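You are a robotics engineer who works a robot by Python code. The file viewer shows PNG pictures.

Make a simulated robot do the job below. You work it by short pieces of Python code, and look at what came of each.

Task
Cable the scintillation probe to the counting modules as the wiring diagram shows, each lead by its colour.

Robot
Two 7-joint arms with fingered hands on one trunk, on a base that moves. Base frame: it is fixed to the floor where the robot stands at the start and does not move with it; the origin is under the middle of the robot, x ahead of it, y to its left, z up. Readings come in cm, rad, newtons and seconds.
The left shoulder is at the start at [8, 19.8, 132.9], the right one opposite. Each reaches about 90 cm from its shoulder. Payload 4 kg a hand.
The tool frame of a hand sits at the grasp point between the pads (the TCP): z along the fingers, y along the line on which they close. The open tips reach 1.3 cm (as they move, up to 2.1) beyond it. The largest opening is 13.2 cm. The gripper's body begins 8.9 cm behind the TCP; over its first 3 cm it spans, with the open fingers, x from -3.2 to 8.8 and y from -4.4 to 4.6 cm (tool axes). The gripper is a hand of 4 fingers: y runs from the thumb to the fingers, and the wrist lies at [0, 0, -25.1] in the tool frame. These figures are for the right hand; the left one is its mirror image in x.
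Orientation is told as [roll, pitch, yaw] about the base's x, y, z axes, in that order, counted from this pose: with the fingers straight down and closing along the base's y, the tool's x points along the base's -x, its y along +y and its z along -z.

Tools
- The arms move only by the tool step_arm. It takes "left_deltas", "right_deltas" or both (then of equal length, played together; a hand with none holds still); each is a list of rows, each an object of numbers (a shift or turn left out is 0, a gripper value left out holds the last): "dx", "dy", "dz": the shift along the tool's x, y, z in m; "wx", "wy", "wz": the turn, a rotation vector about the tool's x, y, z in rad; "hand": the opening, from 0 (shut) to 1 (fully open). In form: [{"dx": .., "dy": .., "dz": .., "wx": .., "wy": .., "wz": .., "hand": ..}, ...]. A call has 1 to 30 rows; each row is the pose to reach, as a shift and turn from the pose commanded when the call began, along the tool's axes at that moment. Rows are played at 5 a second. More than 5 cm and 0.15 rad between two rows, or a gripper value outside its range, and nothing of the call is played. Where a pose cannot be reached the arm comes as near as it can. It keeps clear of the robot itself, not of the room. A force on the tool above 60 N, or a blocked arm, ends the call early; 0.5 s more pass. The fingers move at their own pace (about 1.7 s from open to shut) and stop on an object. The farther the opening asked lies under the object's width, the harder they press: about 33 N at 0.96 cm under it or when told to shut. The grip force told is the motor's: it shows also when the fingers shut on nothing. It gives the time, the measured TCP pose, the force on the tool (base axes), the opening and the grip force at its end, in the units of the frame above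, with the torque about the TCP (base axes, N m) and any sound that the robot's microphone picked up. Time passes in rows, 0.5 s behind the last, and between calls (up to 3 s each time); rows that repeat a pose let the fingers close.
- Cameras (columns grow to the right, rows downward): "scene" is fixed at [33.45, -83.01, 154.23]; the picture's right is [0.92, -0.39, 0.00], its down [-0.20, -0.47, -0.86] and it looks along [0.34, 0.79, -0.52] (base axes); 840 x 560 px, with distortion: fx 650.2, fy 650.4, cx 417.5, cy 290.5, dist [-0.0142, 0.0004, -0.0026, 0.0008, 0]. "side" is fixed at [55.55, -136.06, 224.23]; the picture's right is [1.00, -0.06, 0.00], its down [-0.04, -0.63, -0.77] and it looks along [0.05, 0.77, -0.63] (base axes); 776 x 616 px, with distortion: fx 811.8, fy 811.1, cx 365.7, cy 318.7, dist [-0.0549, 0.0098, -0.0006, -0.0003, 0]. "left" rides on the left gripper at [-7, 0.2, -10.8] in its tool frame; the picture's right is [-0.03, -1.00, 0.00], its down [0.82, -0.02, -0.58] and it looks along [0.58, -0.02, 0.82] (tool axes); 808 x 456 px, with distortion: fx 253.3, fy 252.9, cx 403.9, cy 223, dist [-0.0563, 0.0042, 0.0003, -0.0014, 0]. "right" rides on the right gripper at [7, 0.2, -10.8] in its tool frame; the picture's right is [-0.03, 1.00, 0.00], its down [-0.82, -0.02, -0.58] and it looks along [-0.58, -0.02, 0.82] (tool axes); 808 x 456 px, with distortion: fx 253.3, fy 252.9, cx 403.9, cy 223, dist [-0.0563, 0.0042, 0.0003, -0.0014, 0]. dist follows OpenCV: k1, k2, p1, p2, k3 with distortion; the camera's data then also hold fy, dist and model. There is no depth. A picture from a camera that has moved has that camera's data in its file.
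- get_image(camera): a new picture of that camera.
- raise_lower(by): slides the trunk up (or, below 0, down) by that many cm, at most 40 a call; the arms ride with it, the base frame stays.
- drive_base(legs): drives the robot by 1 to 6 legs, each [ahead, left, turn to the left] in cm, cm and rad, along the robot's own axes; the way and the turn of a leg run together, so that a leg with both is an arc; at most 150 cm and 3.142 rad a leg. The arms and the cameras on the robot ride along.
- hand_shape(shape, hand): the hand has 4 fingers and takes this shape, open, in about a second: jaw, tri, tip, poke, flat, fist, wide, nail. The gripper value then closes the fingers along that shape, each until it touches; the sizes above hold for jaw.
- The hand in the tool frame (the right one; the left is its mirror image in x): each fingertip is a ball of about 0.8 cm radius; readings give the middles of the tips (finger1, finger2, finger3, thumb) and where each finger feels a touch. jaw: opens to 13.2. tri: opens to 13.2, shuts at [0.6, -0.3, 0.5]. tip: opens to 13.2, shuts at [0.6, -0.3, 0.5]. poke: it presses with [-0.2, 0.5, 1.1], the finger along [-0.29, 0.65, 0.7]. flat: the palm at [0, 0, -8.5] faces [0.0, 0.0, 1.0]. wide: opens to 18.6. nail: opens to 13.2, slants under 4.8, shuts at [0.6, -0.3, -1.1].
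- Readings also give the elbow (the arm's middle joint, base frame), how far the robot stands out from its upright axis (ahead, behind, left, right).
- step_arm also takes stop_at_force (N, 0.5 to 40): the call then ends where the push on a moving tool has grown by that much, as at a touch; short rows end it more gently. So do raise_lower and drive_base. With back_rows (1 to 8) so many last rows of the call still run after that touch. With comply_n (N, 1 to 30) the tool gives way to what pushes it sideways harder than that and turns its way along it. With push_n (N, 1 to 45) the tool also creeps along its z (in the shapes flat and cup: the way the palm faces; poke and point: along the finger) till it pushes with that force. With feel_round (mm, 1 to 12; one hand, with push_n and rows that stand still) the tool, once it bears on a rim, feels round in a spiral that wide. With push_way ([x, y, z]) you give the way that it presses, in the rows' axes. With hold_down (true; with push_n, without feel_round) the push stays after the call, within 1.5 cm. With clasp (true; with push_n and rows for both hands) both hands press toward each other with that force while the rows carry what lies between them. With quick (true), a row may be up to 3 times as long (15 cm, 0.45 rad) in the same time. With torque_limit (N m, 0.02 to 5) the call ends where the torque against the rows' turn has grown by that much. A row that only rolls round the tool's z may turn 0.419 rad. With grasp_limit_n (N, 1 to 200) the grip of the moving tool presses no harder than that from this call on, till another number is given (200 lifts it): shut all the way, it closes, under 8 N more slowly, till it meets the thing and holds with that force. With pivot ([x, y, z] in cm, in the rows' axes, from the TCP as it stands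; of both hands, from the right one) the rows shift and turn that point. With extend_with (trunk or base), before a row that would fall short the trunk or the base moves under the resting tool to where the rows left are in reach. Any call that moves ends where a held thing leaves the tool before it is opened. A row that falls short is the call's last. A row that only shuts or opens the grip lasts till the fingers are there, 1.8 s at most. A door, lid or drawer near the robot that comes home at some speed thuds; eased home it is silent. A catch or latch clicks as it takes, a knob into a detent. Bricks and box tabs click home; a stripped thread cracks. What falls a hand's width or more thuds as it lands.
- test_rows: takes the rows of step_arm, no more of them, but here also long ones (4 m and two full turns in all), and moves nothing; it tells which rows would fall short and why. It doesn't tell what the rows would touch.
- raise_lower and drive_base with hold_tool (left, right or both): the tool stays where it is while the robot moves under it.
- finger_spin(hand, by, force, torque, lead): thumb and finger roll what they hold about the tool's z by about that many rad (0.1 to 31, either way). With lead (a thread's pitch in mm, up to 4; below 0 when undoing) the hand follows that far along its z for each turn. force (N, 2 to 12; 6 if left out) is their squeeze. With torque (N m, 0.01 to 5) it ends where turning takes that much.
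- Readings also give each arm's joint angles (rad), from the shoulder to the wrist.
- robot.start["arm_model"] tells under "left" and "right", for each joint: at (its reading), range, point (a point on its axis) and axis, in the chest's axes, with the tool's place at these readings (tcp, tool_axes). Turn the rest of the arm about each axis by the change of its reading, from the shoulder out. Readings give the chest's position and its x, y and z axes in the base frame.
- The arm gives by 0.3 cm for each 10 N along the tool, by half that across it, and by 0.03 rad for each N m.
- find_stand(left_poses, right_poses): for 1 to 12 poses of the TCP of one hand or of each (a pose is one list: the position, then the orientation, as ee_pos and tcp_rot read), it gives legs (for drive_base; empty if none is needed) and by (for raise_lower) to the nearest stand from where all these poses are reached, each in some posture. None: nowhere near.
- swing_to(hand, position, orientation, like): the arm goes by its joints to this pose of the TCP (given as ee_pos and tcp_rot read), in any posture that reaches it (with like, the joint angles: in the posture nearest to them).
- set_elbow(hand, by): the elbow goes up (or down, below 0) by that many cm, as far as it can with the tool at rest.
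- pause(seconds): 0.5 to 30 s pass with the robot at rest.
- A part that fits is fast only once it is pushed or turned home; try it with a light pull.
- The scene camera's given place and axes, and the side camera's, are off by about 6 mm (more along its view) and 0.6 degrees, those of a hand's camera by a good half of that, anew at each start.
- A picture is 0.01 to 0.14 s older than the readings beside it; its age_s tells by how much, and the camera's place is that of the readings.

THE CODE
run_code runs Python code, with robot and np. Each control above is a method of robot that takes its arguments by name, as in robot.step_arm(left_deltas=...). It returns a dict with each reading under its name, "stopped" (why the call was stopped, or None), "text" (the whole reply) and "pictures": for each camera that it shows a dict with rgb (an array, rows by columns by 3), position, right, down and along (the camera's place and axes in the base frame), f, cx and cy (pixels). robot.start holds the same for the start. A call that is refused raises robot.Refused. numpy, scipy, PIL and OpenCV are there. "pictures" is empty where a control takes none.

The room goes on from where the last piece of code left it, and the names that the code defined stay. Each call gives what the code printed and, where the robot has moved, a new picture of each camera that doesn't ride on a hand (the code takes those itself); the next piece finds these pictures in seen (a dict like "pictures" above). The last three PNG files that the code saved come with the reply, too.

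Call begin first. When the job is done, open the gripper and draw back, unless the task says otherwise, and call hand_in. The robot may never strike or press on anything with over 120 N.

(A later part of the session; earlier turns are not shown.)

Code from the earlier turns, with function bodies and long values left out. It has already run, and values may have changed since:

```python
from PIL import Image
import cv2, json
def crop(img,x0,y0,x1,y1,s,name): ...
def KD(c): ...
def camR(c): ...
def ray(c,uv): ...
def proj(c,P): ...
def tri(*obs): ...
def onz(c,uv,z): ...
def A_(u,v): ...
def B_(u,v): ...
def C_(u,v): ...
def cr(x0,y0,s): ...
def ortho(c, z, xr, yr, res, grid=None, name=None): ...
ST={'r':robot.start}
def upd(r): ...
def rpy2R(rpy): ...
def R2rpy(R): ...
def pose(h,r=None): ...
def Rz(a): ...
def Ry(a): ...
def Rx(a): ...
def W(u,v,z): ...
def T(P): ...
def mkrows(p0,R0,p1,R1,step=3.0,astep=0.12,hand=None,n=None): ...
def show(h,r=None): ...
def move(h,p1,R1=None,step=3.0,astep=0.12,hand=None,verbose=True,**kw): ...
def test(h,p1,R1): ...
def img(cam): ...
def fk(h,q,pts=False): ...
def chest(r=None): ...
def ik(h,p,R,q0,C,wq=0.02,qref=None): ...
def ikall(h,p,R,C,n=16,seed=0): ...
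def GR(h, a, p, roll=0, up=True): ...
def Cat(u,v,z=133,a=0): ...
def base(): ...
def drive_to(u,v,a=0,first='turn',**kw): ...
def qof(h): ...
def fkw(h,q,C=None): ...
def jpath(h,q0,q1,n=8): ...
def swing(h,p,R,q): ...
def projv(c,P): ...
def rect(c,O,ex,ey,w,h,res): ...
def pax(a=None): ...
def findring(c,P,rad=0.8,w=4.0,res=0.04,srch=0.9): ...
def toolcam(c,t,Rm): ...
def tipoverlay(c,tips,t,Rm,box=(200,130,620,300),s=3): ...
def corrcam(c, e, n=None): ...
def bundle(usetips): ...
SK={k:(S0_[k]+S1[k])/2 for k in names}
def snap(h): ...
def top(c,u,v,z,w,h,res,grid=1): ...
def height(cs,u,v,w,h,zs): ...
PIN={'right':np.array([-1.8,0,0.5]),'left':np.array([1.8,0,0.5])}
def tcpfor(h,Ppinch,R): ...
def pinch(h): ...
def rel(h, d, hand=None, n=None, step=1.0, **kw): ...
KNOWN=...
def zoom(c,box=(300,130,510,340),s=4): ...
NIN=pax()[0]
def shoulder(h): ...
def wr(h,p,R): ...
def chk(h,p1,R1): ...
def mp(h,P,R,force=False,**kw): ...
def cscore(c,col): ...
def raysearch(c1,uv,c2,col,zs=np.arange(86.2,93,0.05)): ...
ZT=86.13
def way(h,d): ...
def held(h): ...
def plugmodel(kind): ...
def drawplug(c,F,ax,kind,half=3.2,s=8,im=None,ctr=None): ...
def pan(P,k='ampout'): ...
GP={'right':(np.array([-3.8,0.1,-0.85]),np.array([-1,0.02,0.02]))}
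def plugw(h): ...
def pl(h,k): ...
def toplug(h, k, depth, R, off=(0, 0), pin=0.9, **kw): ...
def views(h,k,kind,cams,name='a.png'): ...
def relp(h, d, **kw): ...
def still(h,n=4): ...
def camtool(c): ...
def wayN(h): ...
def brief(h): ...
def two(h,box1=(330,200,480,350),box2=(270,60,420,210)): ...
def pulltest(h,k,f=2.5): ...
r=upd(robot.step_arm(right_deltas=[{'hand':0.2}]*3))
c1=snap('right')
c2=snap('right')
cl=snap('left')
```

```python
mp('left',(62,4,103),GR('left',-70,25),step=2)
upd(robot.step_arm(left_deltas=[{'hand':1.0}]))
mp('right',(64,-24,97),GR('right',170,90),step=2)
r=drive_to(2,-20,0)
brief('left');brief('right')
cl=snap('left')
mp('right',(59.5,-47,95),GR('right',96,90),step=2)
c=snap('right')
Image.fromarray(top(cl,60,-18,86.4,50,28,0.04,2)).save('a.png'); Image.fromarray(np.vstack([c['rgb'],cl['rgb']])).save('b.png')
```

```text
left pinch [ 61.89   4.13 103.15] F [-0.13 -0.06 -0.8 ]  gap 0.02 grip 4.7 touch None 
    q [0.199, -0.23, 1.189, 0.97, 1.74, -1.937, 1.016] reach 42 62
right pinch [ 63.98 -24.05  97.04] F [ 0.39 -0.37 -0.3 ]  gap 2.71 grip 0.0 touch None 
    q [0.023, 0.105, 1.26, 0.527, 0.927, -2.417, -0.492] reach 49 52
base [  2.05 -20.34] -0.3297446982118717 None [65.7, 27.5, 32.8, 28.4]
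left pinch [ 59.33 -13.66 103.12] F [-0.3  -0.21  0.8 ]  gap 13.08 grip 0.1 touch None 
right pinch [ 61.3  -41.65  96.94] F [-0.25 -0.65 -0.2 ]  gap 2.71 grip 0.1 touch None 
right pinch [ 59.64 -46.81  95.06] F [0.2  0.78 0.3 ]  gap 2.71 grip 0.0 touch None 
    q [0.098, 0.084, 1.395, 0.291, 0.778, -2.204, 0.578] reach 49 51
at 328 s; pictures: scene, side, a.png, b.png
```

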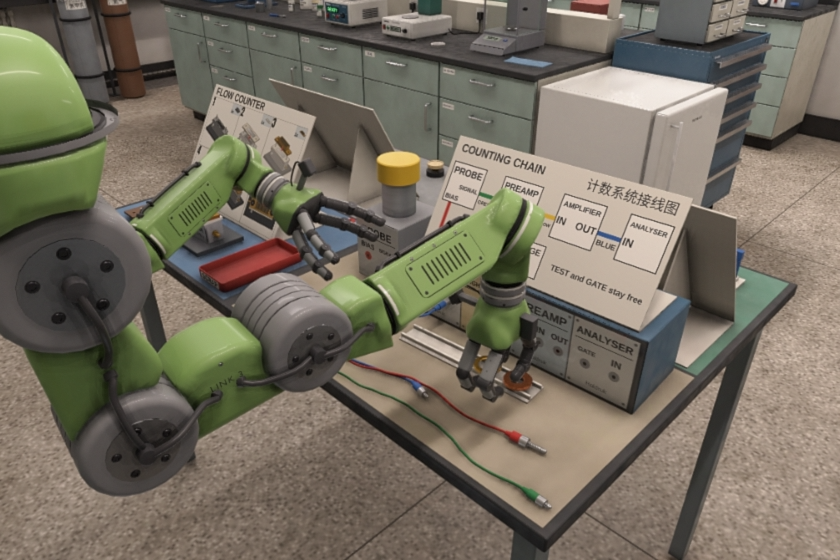

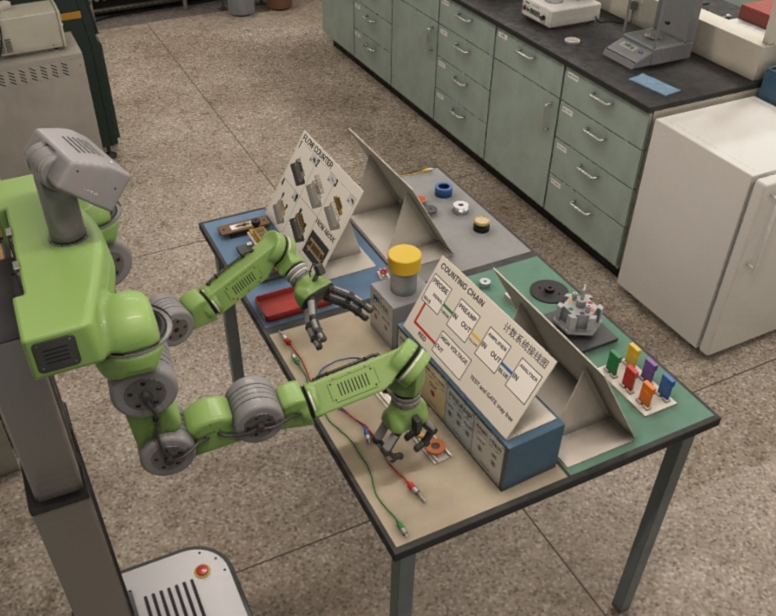

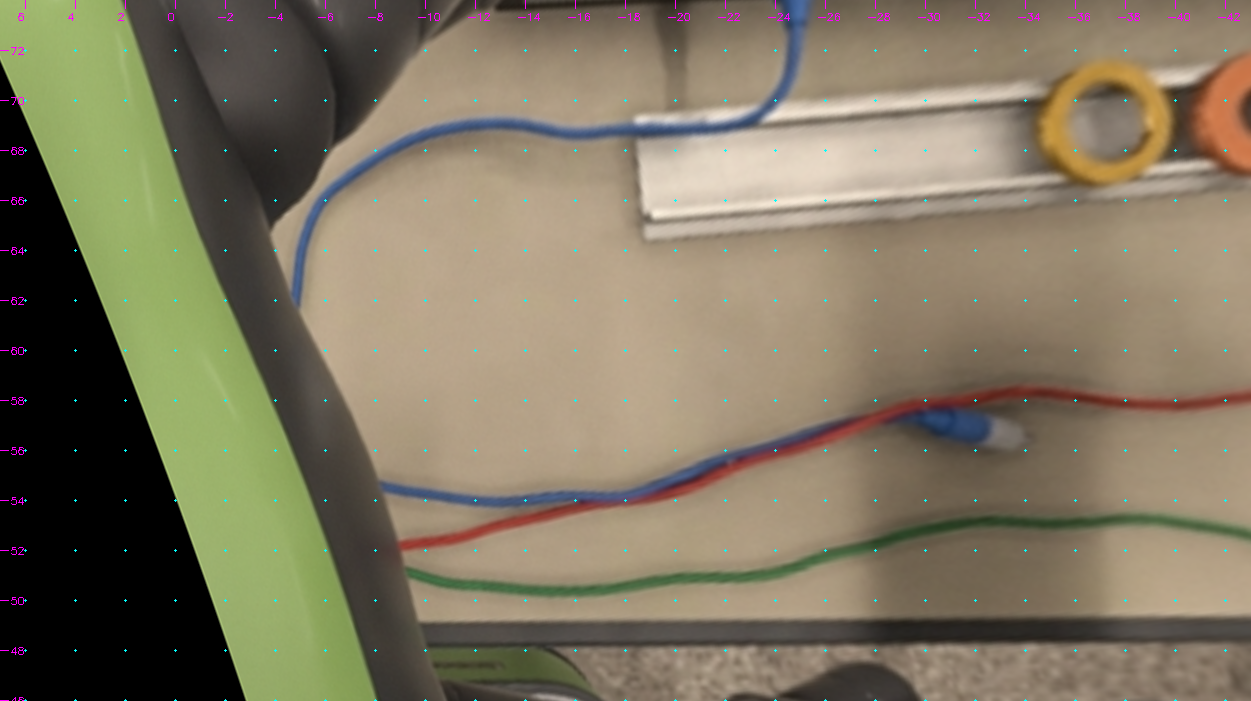

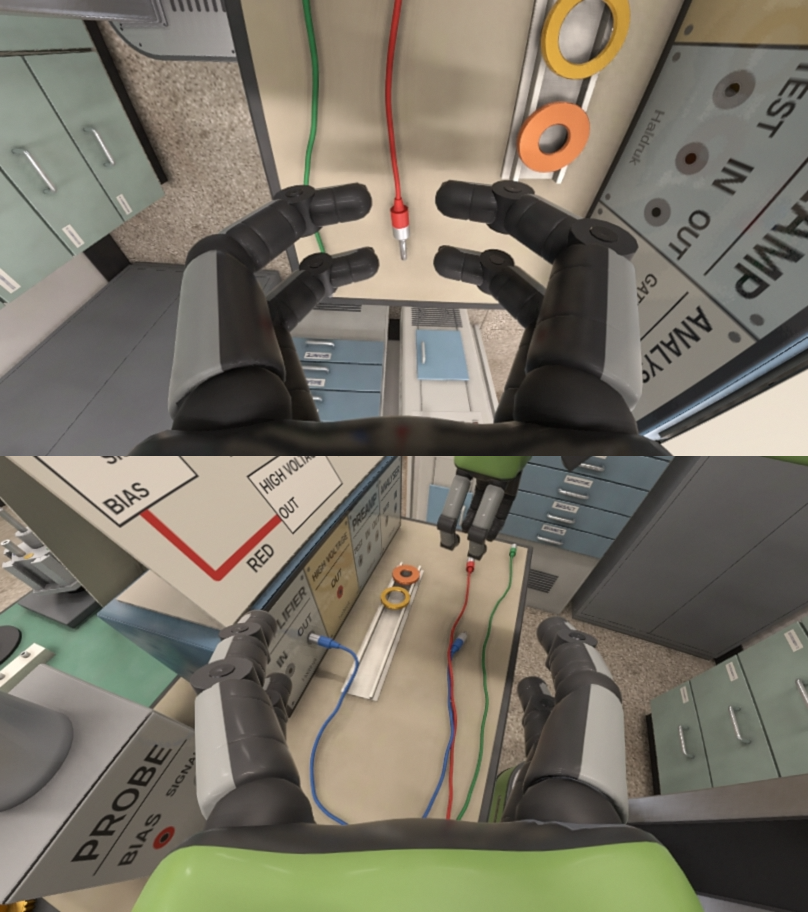

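```python
from scipy.optimize import minimize
def rad(kind): return 0.725 if kind=='red' else 0.6
def hullmask(c,F,ax,segs,M,N=175):
    v=F-c['position']; a=np.cross(ax,v);a/=np.linalg.norm(a); b=np.cross(ax,a); th=np.linspace(0,2*np.pi,24,endpoint=False)[:,None]
    out=np.zeros((N,N),'u1')
    for (t0,r0),(t1,r1) in segs:
        P=np.r_[F+ax*t0+r0*(np.cos(th)*a+np.sin(th)*b),F+ax*t1+r1*(np.cos(th)*a+np.sin(th)*b)]
        uv=(projv(c,P)@M[:,:2].T+M[:,2]); hl=cv2.convexHull(np.round(uv*64).astype('i4'))
        cv2.fillConvexPoly(out,hl,255,cv2.LINE_AA,6)
    return cv2.GaussianBlur(out.astype('f4')/255,(0,0),1.5)
def fitplug(c,kind,uv0,a0,z=None):
    # uv0: table position of the boot's middle, a0: heading of the pin
    r=rad(kind); z=ZT+r if z is None else z
    ctr=W(*uv0,z); u0=projv(c,ctr); d=np.linalg.norm(ctr-c['position']); s=175/(2*3.2/d*c['f'])
    M=np.array([[s,0,87-s*u0[0]],[0,s,87-s*u0[1]]])
    cs=cv2.warpAffine(cscore(c,kind).astype('f4'),M,(175,175),flags=cv2.INTER_CUBIC)
    bg=np.median(cs); hi=np.percentile(cs,96); cs=np.clip((cs-bg)/(hi-bg)*1.15,0,1)
    def FA(x):
        ax=W(np.cos(np.radians(x[2])),np.sin(np.radians(x[2])),0); return W(x[0],x[1],z)+1.95*ax,ax
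    segs=[((-1.2,r),(-2.7,r)),((-2.7,0.42),(-3.7,0.26))]
    def cost(x): return float(((hullmask(c,*FA(x),segs,M)-cs)**2).sum())
    best=min(([uv0[0]+du,uv0[1]+dv,a0+da] for du in np.arange(-.9,1,.3) for dv in np.arange(-.9,1,.3) for da in (-15,0,15)),key=cost)
    o=minimize(cost,best,method='Nelder-Mead',options=dict(xatol=0.01,fatol=0.05,initial_simplex=np.array(best)+np.r_[np.zeros((1,3)),np.diag([.15,.15,5])]))
    im,_=drawplug(c,*FA(o.x),kind,half=3.6); return o.x,im
mp('right',(59.2,-49.6,90),GR('right',96,90),step=1.5,stop_at_force=4)
c=snap('right'); x,im=fitplug(c,'red',(59.2,-49.7),-84); print(x, T(camtool(c)[0]+camtool(c)[1]@PIN['right']))
Image.fromarray(np.hstack([im,top(c,59.2,-49.7,ZT+.725,9,7,0.01)[:700]])).save('a.png')
```

```text
right pinch [ 59.18 -49.62  89.97] F [-1.01  0.72  0.8 ]  gap 2.71 grip 0.1 touch None 
    q [0.157, 0.066, 1.271, 0.347, 0.7, -2.07, 0.44] reach 49 52
[ 59.11 -49.65 -81.8 ] [ 58.9  -49.87  89.96]
at 331 s; pictures: scene, side, a.png
```

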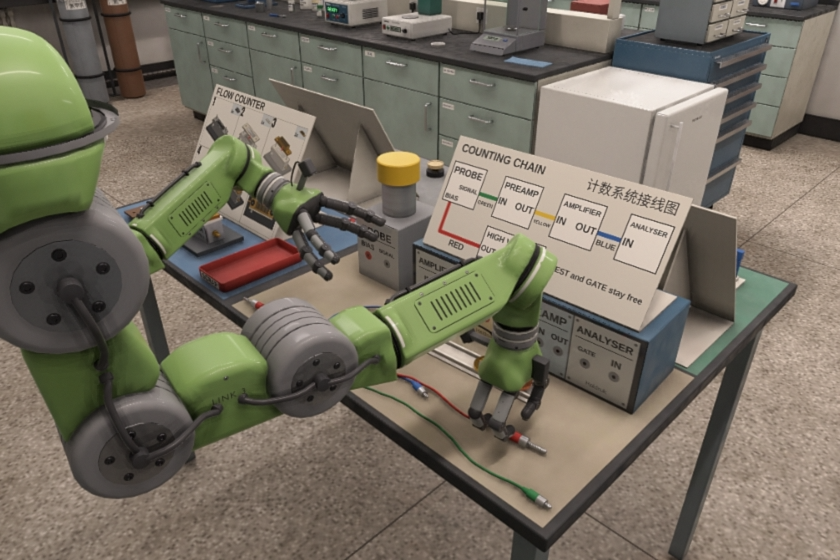

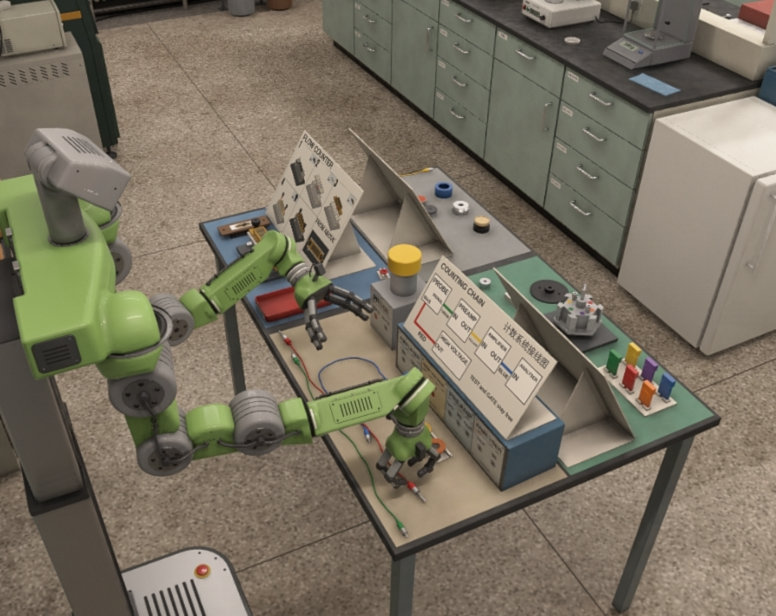

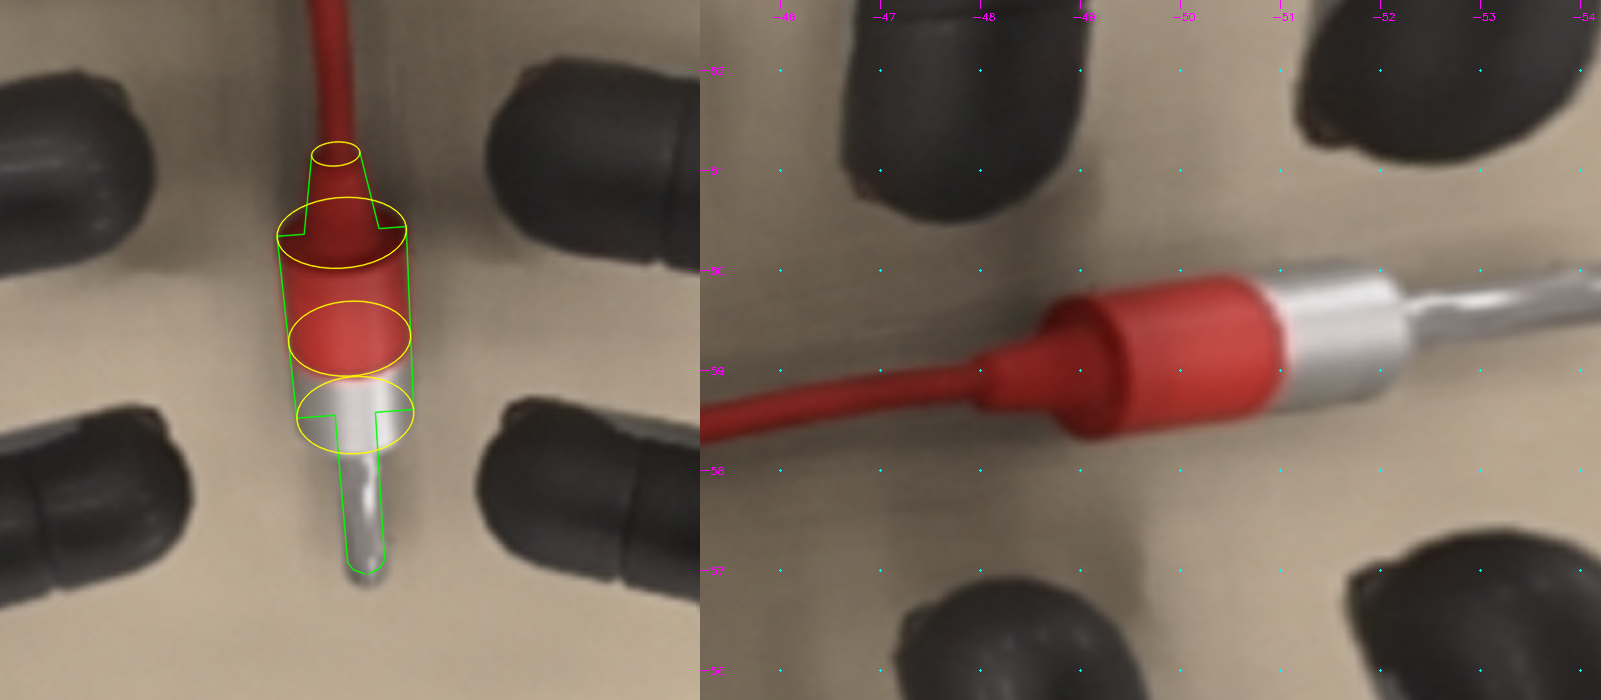

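```python
PIN['left']=np.array([1.8,0,-1.1])
def align(h,kind,uv,a,z,back=0.1):
    c=snap(h); x,im=fitplug(c,kind,uv,a); p,R=camtool(c); pc=T(p+R@PIN[h])
    ax=np.array([np.cos(np.radians(x[2])),np.sin(np.radians(x[2]))])
    d=x[:2]-back*ax-pc[:2]; print('plug',x,'corr',d)
    cur=T(pinch(h)); mp(h,(cur[0]+d[0],cur[1]+d[1],z),GR(h,x[2]+180,90),step=0.8,stop_at_force=3)
    return x,im
def grab(h,f=20):
    D=h+'_deltas'
    upd(robot.step_arm(**{D:[{}]*8},push_n=3)); brief(h); c0=snap(h)
    upd(robot.step_arm(**{D:[{'hand':0.0}]*8},push_n=3,grasp_limit_n=5)); brief(h); c1=snap(h)
    rel(h,[0,0,1.6],step=0.8); brief(h)
    if held(h):
        upd(robot.step_arm(**{D:[{'hand':0.0}]*5},grasp_limit_n=f)); upd(robot.pause(seconds=1.5)); brief(h); print(ST['r'][h+'_fingertips'])
    c2=snap(h); Image.fromarray(np.hstack([zoom(x,(330,150,480,350),4) for x in (c0,c1,c2)])).save('b.png'); return c2
x,im1=align('right','red',x[:2],x[2],88.3)
x,im2=align('right','red',x[:2],x[2],87.5)
Image.fromarray(np.hstack([im1,im2])).save('a.png')
c=grab('right')
```

```text
plug [ 59.12 -49.64 -81.71] corr [0.2  0.33]
right pinch [ 59.3  -49.27  88.23] F [0.27 0.43 0.9 ]  gap 2.71 grip 0.1 touch None 
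    q [0.15, 0.077, 1.216, 0.358, 0.677, -2.025, 0.379] reach 49 53
plug [ 59.18 -49.39 -81.86] corr [-0.02  0.06]
right pinch [ 59.31 -49.28  87.56] F [-0.5   0.09  0.6 ]  gap 2.71 grip 0.0 touch None 
    q [0.148, 0.075, 1.203, 0.361, 0.667, -2.005, 0.368] reach 49 53
right pinch [ 59.31 -49.21  86.68] F [-0.25 -0.65  3.2 ] mean [ 0.08 -0.18  0.32] gap 2.74 grip 0.1 touch [[1.82, 1.72, -0.37], [-1.79, 1.6, -0.31], [-1.79, -1.77, -0.29], [1.87, -2.17, -0.3]] 
right pinch [ 59.34 -49.18  86.71] F [0.74 0.25 2.5 ] mean [0.09 0.07 3.42] gap 0.51 grip 4.8 touch [[1.77, 0.61, -0.32], [-1.89, 0.72, -1.2], [-1.88, -0.85, -1.07], [1.81, -0.9, -0.3]] 
right pinch [ 59.21 -49.2   88.34] F [ 1.02  0.14 -0.5 ]  gap 0.47 grip 4.8 touch [None, [-1.9, 0.69, -1.22], [-1.82, -0.81, -1.07], None] 
right pinch [ 59.24 -49.22  88.32] F [0.64 0.82 0.2 ] mean [0.   0.14 0.02] gap 0.31 grip 19.7 touch [None, [-1.86, 0.76, -1.27], [-1.77, -0.78, -1.2], None] 
[[1.84, 0.48, -1.15], [-1.83, 1.13, -1.33], [-1.81, -1.28, -1.25], [1.8, -0.81, -1.11]]
at 340 s; pictures: scene, side, a.png, b.png
```

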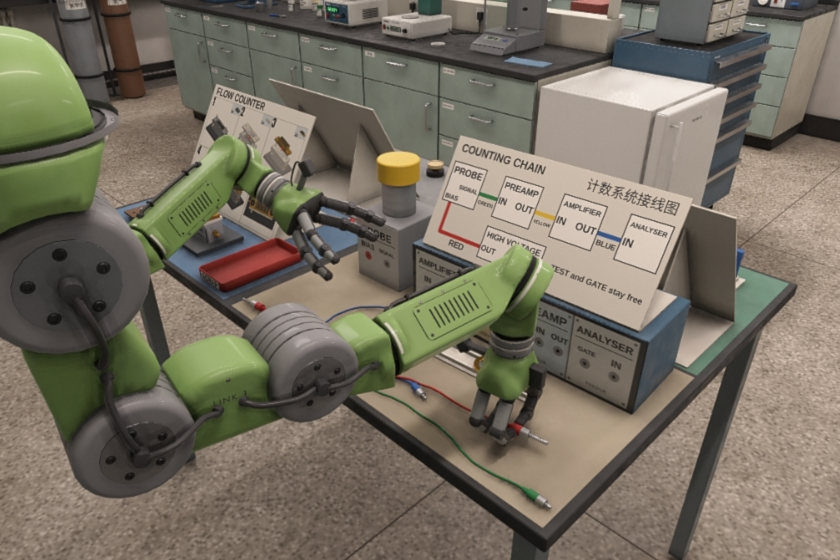

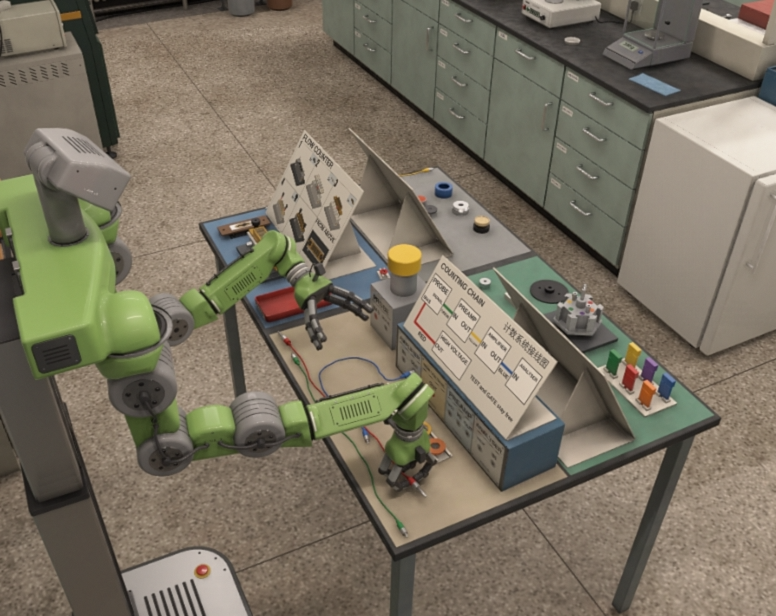

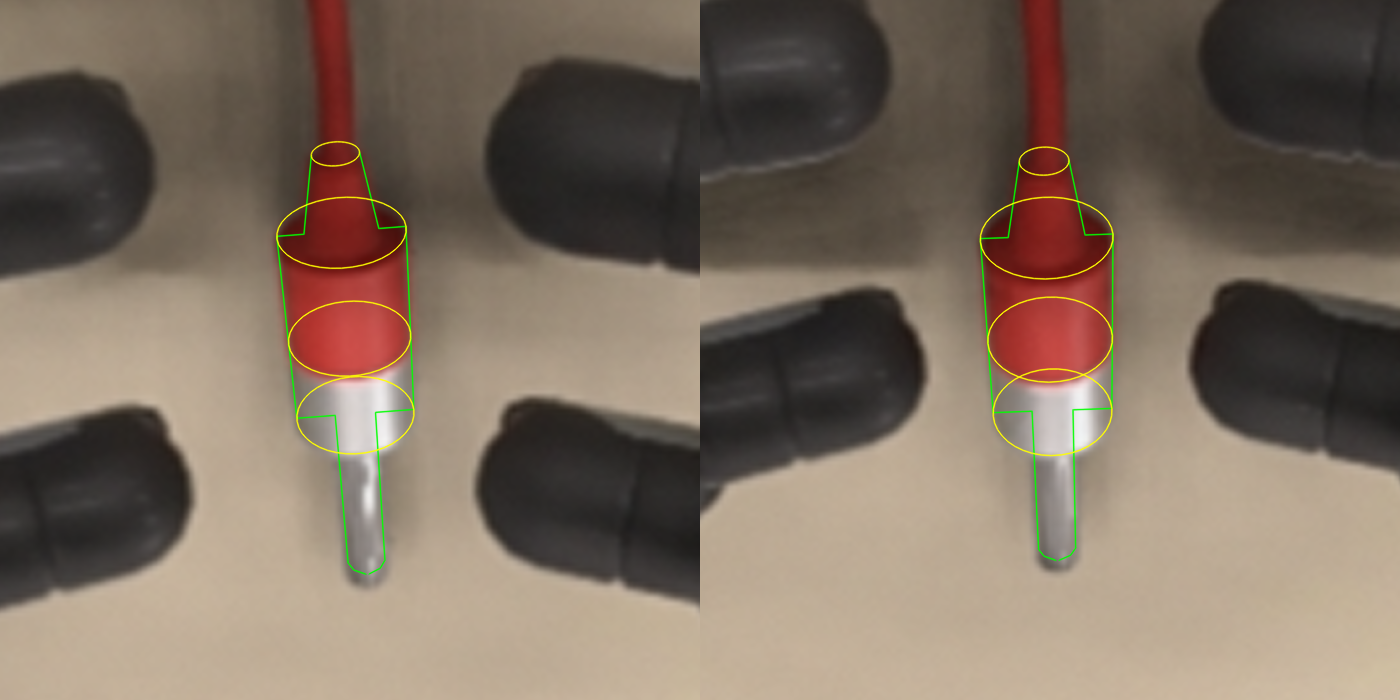

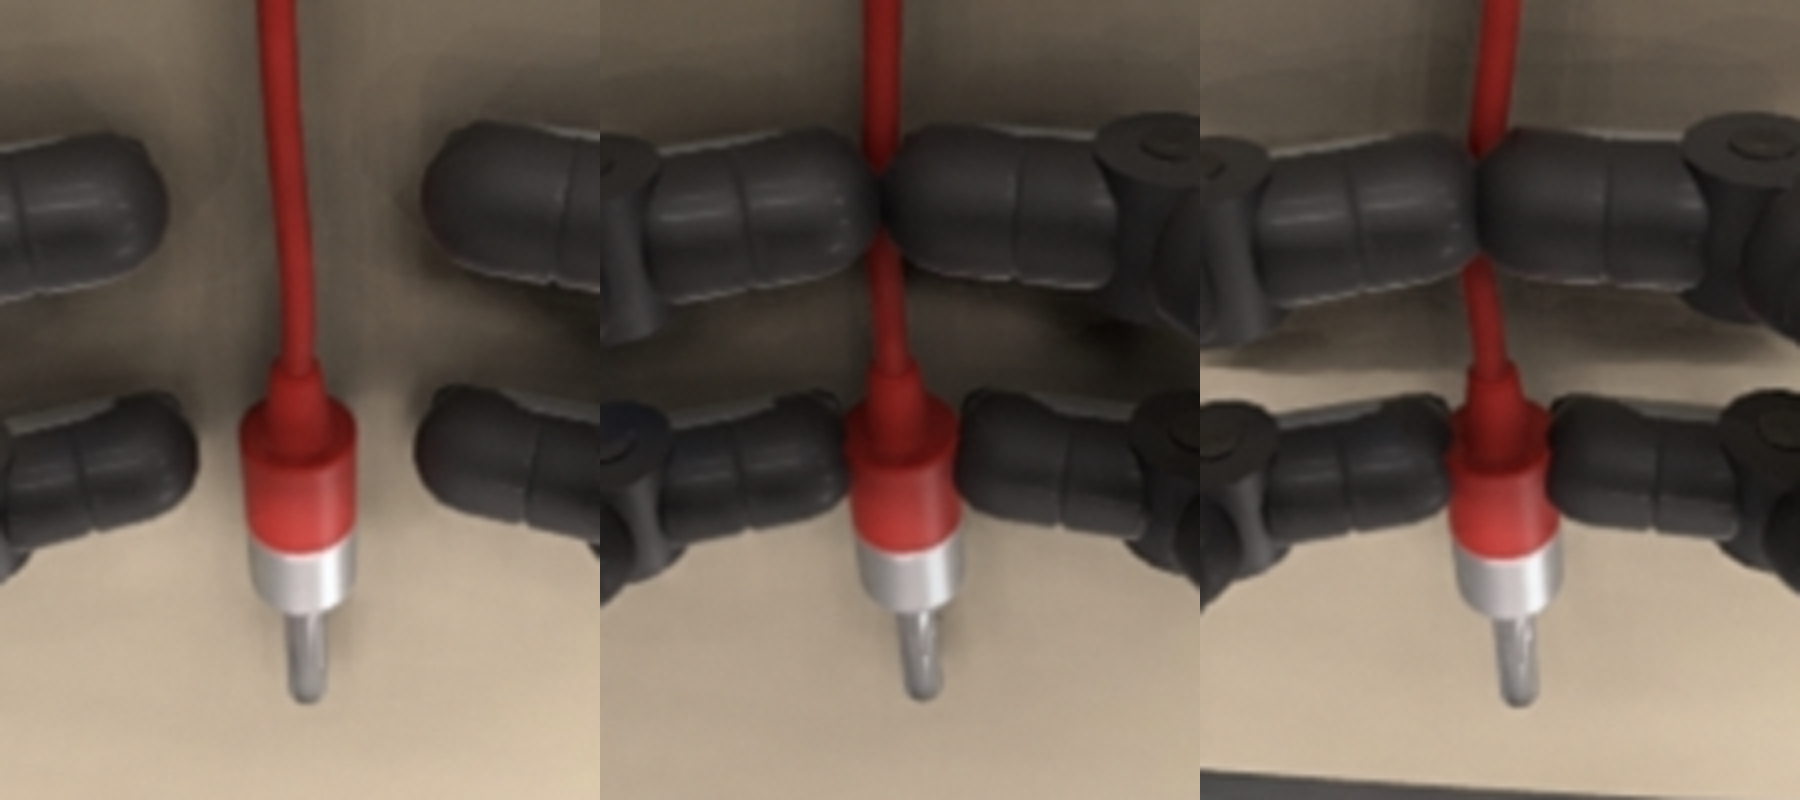

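```python
for P,a in [((63,-45,91.5),110),((66,-38,92.5),135)]:
    mp('right',P,GR('right',a,90),step=1,astep=0.07)
    if not held('right'): print('LOST'); break
c=snap('right'); cl=snap('left')
Image.fromarray(np.vstack([c['rgb'],cl['rgb']])).save('a.png')
```

```text
right pinch [ 63.1  -45.05  91.5 ] F [-0.85  0.01 -0.5 ]  gap 0.31 grip 20.4 touch [None, [-1.88, 0.69, -1.32], [-1.83, -0.72, -1.16], None] 
    q [0.061, 0.251, 1.145, 0.286, 0.703, -2.073, 0.295] reach 49 55
right pinch [ 65.9  -38.    92.45] F [ 0.38  0.71 -0.2 ]  gap 0.29 grip 20.9 touch [None, [-1.83, 0.63, -1.25], [-1.78, -0.78, -1.12], None] 
    q [-0.066, 0.393, 1.012, 0.283, 0.703, -2.08, -0.01] reach 52 57
at 348 s; pictures: scene, side, a.png
```

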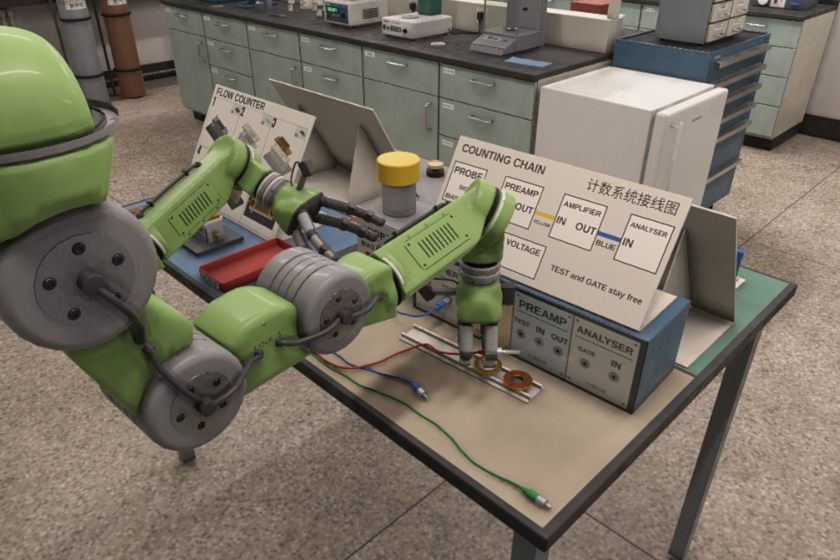

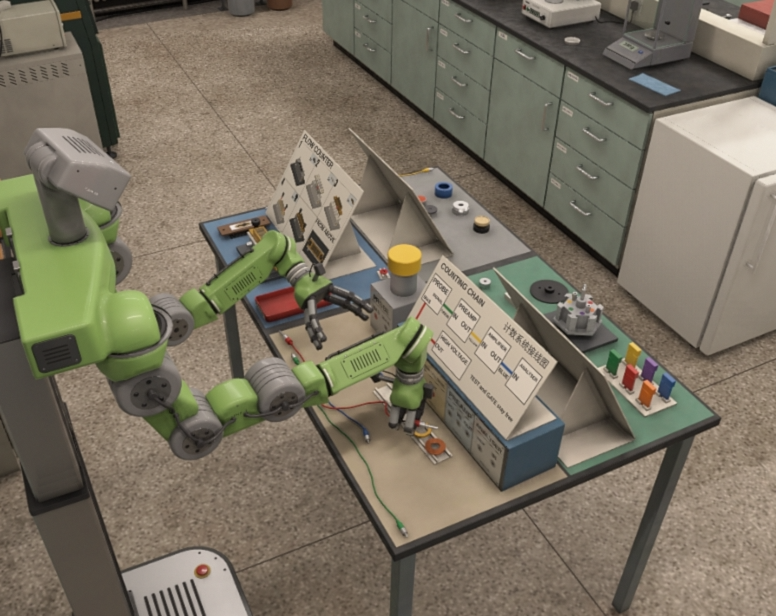

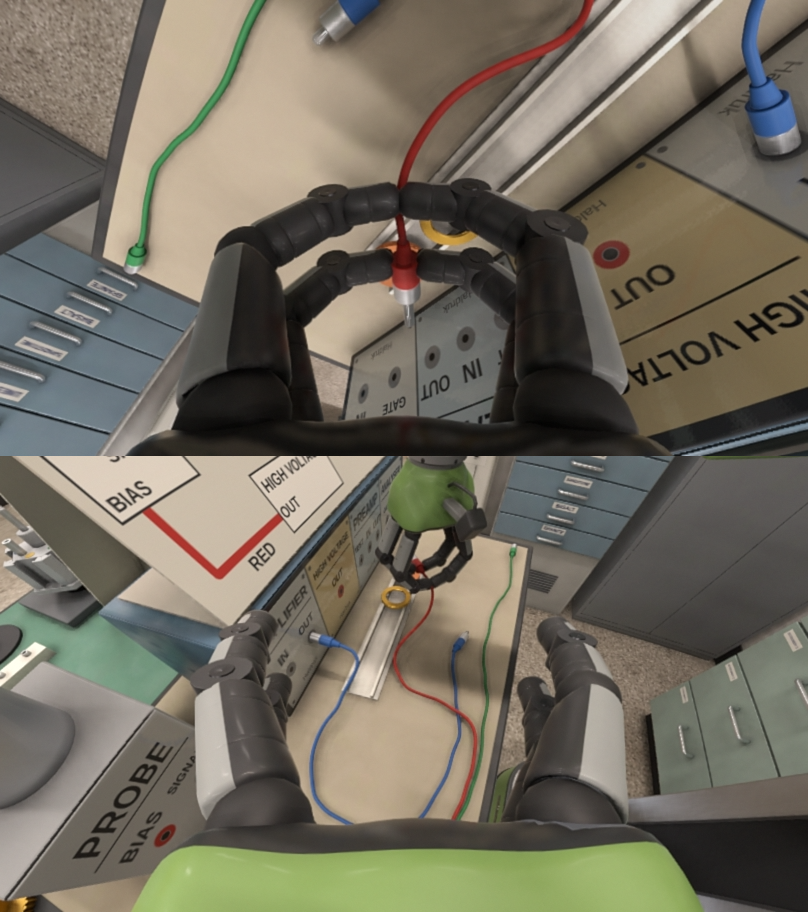

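```python
mp('right',(66.5,-30.9,91.8),GR('right',182,92),step=1,astep=0.07)
upd(robot.step_arm(left_deltas=[{'hand':0.0}],grasp_limit_n=5))
mp('left',(66.5,-15,94),GR('left',-88,10),step=2,stop_at_force=5)
GP['right']=(np.array([-3.9,0.0,-1.15]),np.array([-1,0.03,0.0]))
def inhand(h,kind,name='a.png'):
    o='left' if h=='right' else 'right'
    c=snap(h); cl=snap(o); ST['c_'+h]=c; ST['c_'+o]=cl
    p,R=camtool(c); F,a=GP[h]; F=p+R@F; a=R@a/np.linalg.norm(a)
    ctr=F+a*(0.3 if kind=='red' else -0.8)
    (i1,M1),(i2,M2)=drawplug(c,F,a,kind,half=3.8,ctr=ctr),drawplug(cl,F,a,kind,half=3.8,ctr=ctr); ST['M']=(M1,M2)
    Image.fromarray(np.hstack([i1,i2])).save(name)
inhand('right','red'); brief('right')
```

```text
right pinch [ 66.43 -30.87  91.75] F [ 0.3   0.21 -0.6 ]  gap 0.27 grip 20.5 touch [None, [-1.85, 0.76, -1.29], [-1.73, -0.77, -1.14], None] 
    q [-0.169, 0.377, 0.925, 0.424, 0.702, -2.073, -0.735] reach 54 57
Traceback (most recent call last):
  File "code60", line 4, in <module>
    mp('left',(66.5,-15,94),GR('left',-88,10),step=2,stop_at_force=5)
    ~~^^^^^^^^^^^^^^^^^^^^^^^^^^^^^^^^^^^^^^^^^^^^^^^^^^^^^^^^^^^^^^^
  File "code30", line 15, in mp
    if not force and ((lo<32 and lo<st-0.3) or hi>63): raise Exception('reach check: %.1f %.1f'%(lo,hi))
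                                                       ^^^^^^^^^^^^^^^^^^^^^^^^^^^^^^^^^^^^^^^^^^^^^^^^^
Exception: reach check: 42.0 64.3
at 357 s; pictures: scene, side
```

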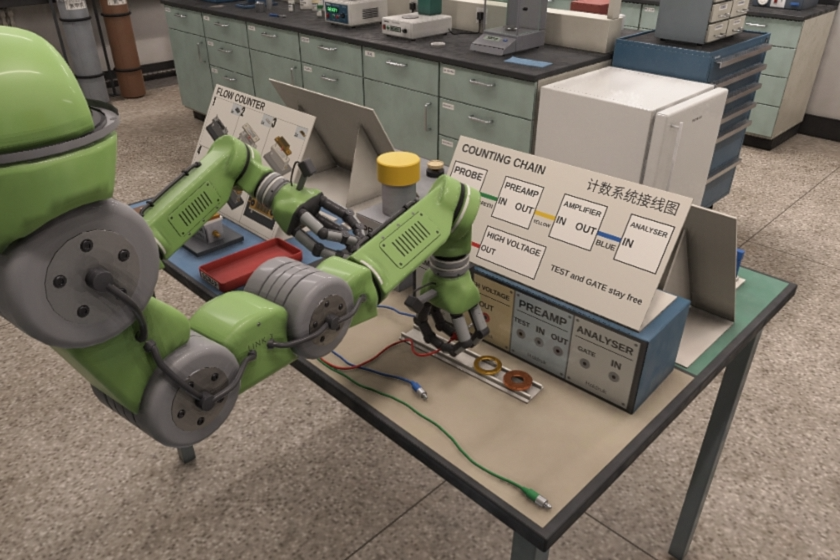

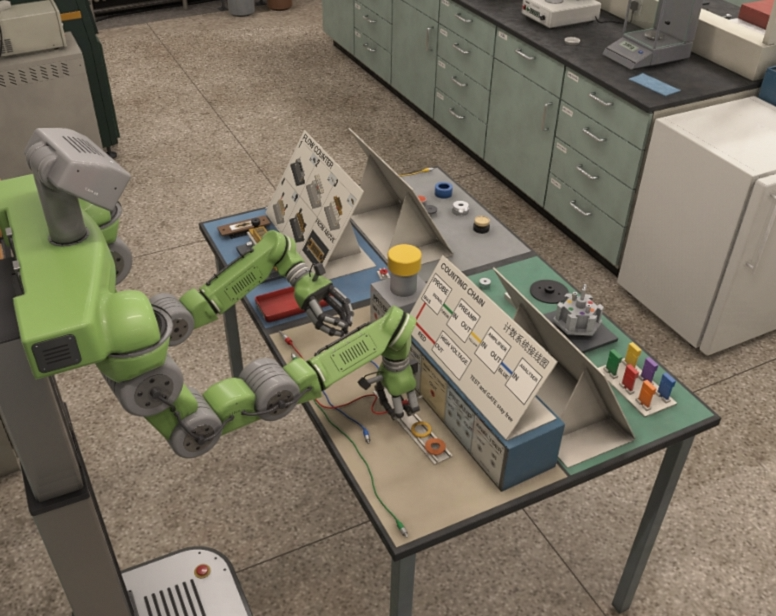

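```python
mp('left',(66.5,-13.5,95),GR('left',-78,11),step=2,stop_at_force=5)
GP['right']=(np.array([-3.9,0.0,-1.15]),np.array([-1,0.03,0.0]))
def inhand(h,kind,name='a.png',new=True):
    o='left' if h=='right' else 'right'
    if new: ST['c_'+h]=snap(h); ST['c_'+o]=snap(o)
    c,cl=ST['c_'+h],ST['c_'+o]
    p,R=camtool(c); F,a=GP[h]; F=p+R@F; a=R@a/np.linalg.norm(a)
    ctr=F+a*(0.3 if kind=='red' else -0.8)
    (i1,M1),(i2,M2)=drawplug(c,F,a,kind,half=3.8,ctr=ctr),drawplug(cl,F,a,kind,half=3.8,ctr=ctr); ST['M']=(M1,M2)
    Image.fromarray(np.hstack([i1,i2])).save(name)
inhand('right','red'); brief('right')
```

```text
left pinch [ 66.5  -13.46  94.89] F [-0.57 -0.1   0.7 ]  gap 0.0 grip 5.1 touch None 
    q [0.192, 0.398, 0.565, 0.464, 1.969, -1.848, 0.442] reach 42 60
right pinch [ 66.55 -30.92  91.78] F [-0.43  0.81  0.  ]  gap 0.27 grip 20.0 touch [None, [-1.83, 0.68, -1.17], [-1.79, -0.81, -1.25], None]
at 366 s; pictures: scene, side, a.png
```

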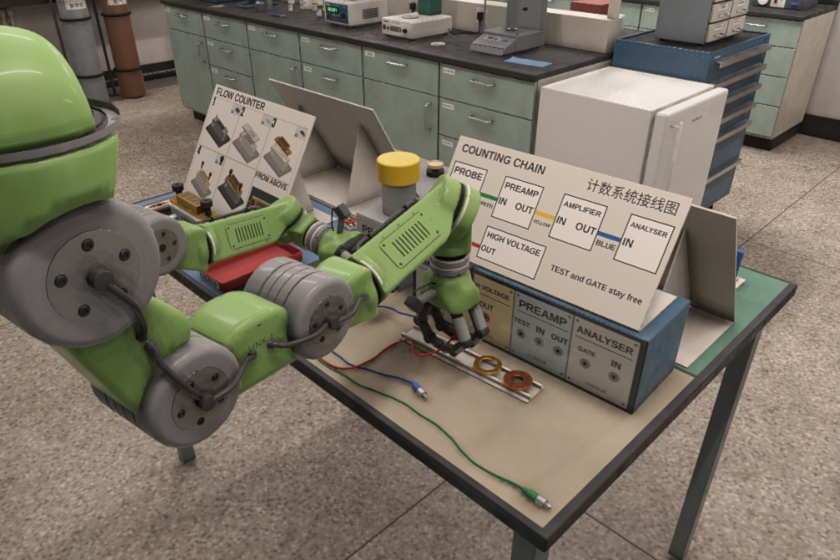

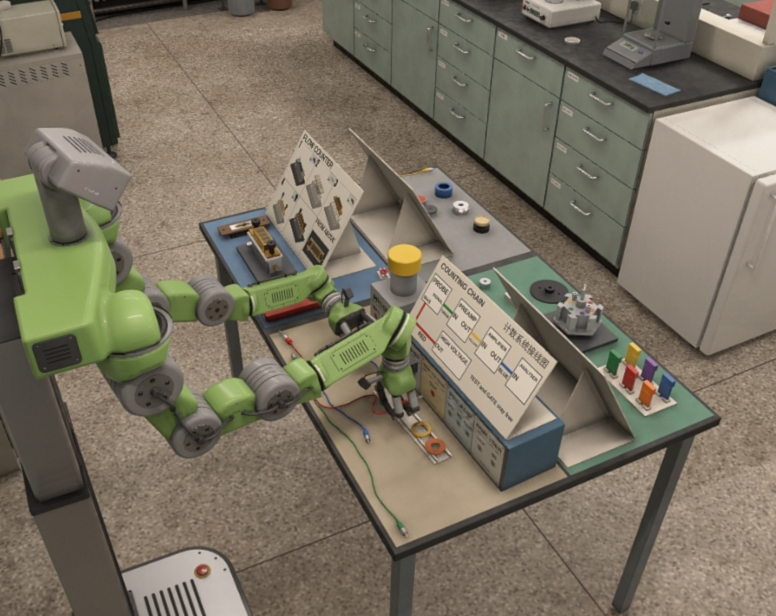

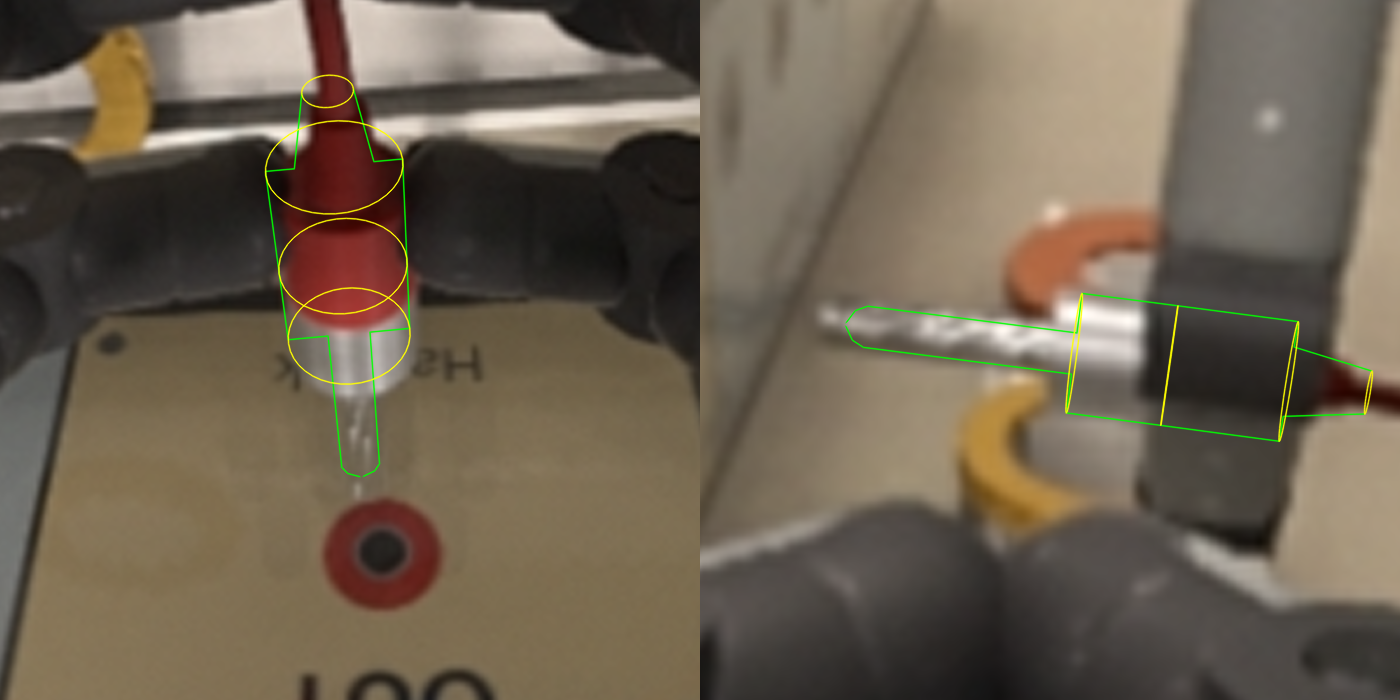

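```python
GP['right']=(np.array([-4.17,0.07,-1.15]),np.array([-1,0.01,0.0]))
def servo(h,k,kind,pin,do=True):
    o='left' if h=='right' else 'right'
    c=snap(h); ST['c_'+h]=c; n,ex,ey=pax()
    uv,s,r,im=findring(c,SK[k],0.88,srch=0.5); o_,d=ray(c,uv); Pr=o_+d*((SK[k]-o_)@n)/(d@n)
    p,R=camtool(c); F,a=GP[h]; a=R@a/np.linalg.norm(a); tip=p+R@F+a*pin
    e=np.array([(Pr-tip)@n,-(Pr-tip)@ex,(Pr-tip)[2]])
    print('ring score %.0f r %.2f'%(s,r),'ring-SK',pan(Pr,k)-[0,0,SK[k][2]],'ring - tip (depth,left,up)',e)
    ST['ringim']=im
    if do: relp(h,[0,e[1],e[2]],n=2); brief(h)
    return e
RI=GR('right',183.2-0.5,91.3)
toplug('right','hv',-4.3,RI,pin=3.0,step=0.8,stop_at_force=3)
e=servo('right','hv','red',3.0)
e=servo('right','hv','red',3.0,False)
inhand('right','red')
```

```text
right pinch [ 68.05 -30.59  91.35] F [ 0.23 -0.52  0.4 ]  gap 0.27 grip 20.1 touch [None, [-1.91, 0.67, -1.28], [-1.81, -0.82, -1.18], None] 
   face rel. socket (depth,left,dz): [-4.26  0.17 -0.07] yaw 0.3 pitch 1.4
ring score 34 r 0.91 ring-SK [-0.   -0.1  -0.16] ring - tip (depth,left,up) [ 1.32 -0.06 -0.18]
right pinch [ 68.04 -30.67  91.17] F [ 0.72 -0.07 -0.1 ]  gap 0.27 grip 20.3 touch [None, [-1.91, 0.72, -1.34], [-1.82, -0.83, -1.24], None] 
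ring score 35 r 0.91 ring-SK [ 0.   -0.07 -0.19] ring - tip (depth,left,up) [1.38 0.07 0.06]
at 372 s; pictures: scene, side, a.png
```

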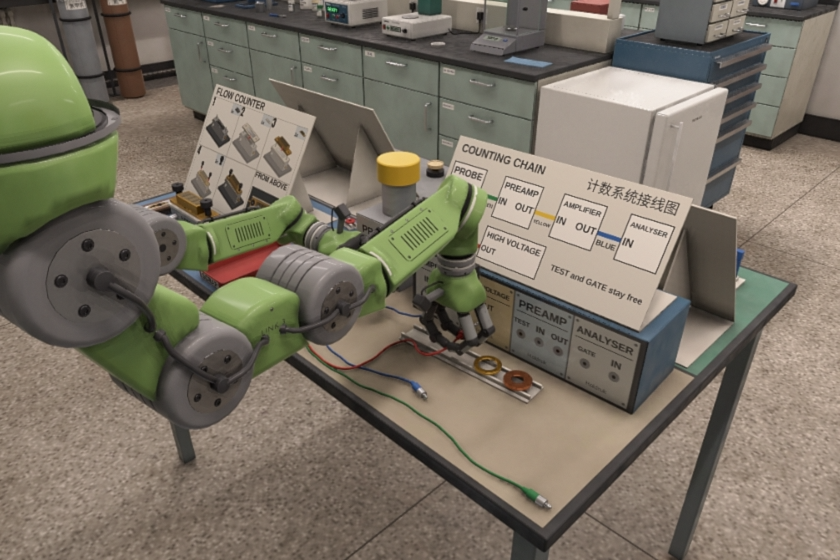

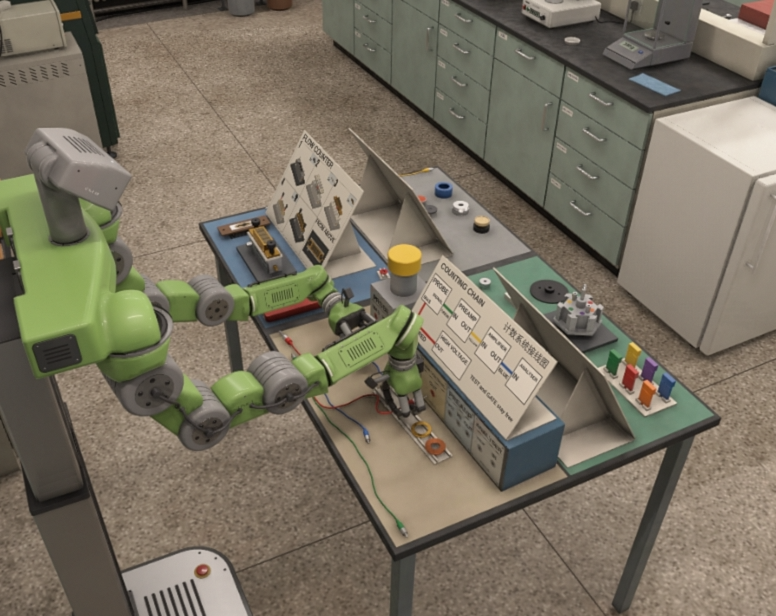

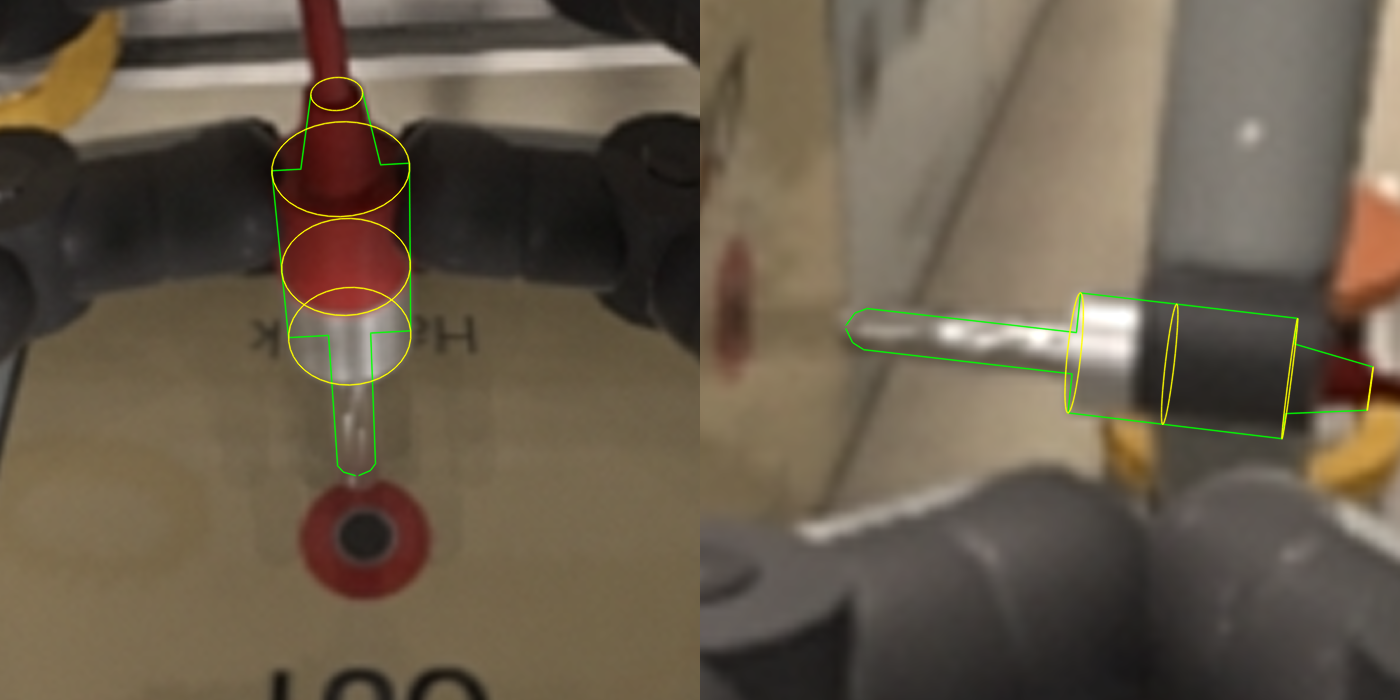

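```python
relp('right',[0.8,0.08,0.1],n=3); brief('right')
relp('right',[3.6,0,0.03],step=0.15,stop_at_force=5); still('right'); pl('right','hv')
inhand('right','red')
```

```text
right pinch [ 68.91 -30.67  91.31] F [-0.41  0.05  0.3 ]  gap 0.27 grip 19.8 touch [None, [-1.85, 0.75, -1.29], [-1.78, -0.79, -1.2], None] 
right pinch [ 70.82 -30.41  91.44] F [1.31 0.88 0.5 ] mean [0.03 0.14 0.47] gap 0.27 grip 20.6 touch [None, [-1.91, 0.79, -1.25], [-1.9, -0.78, -1.17], None] 
   face rel. socket (depth,left,dz): [-1.49  0.19  0.02] yaw 0.4 pitch 1.4
at 378 s; pictures: scene, side, a.png
```

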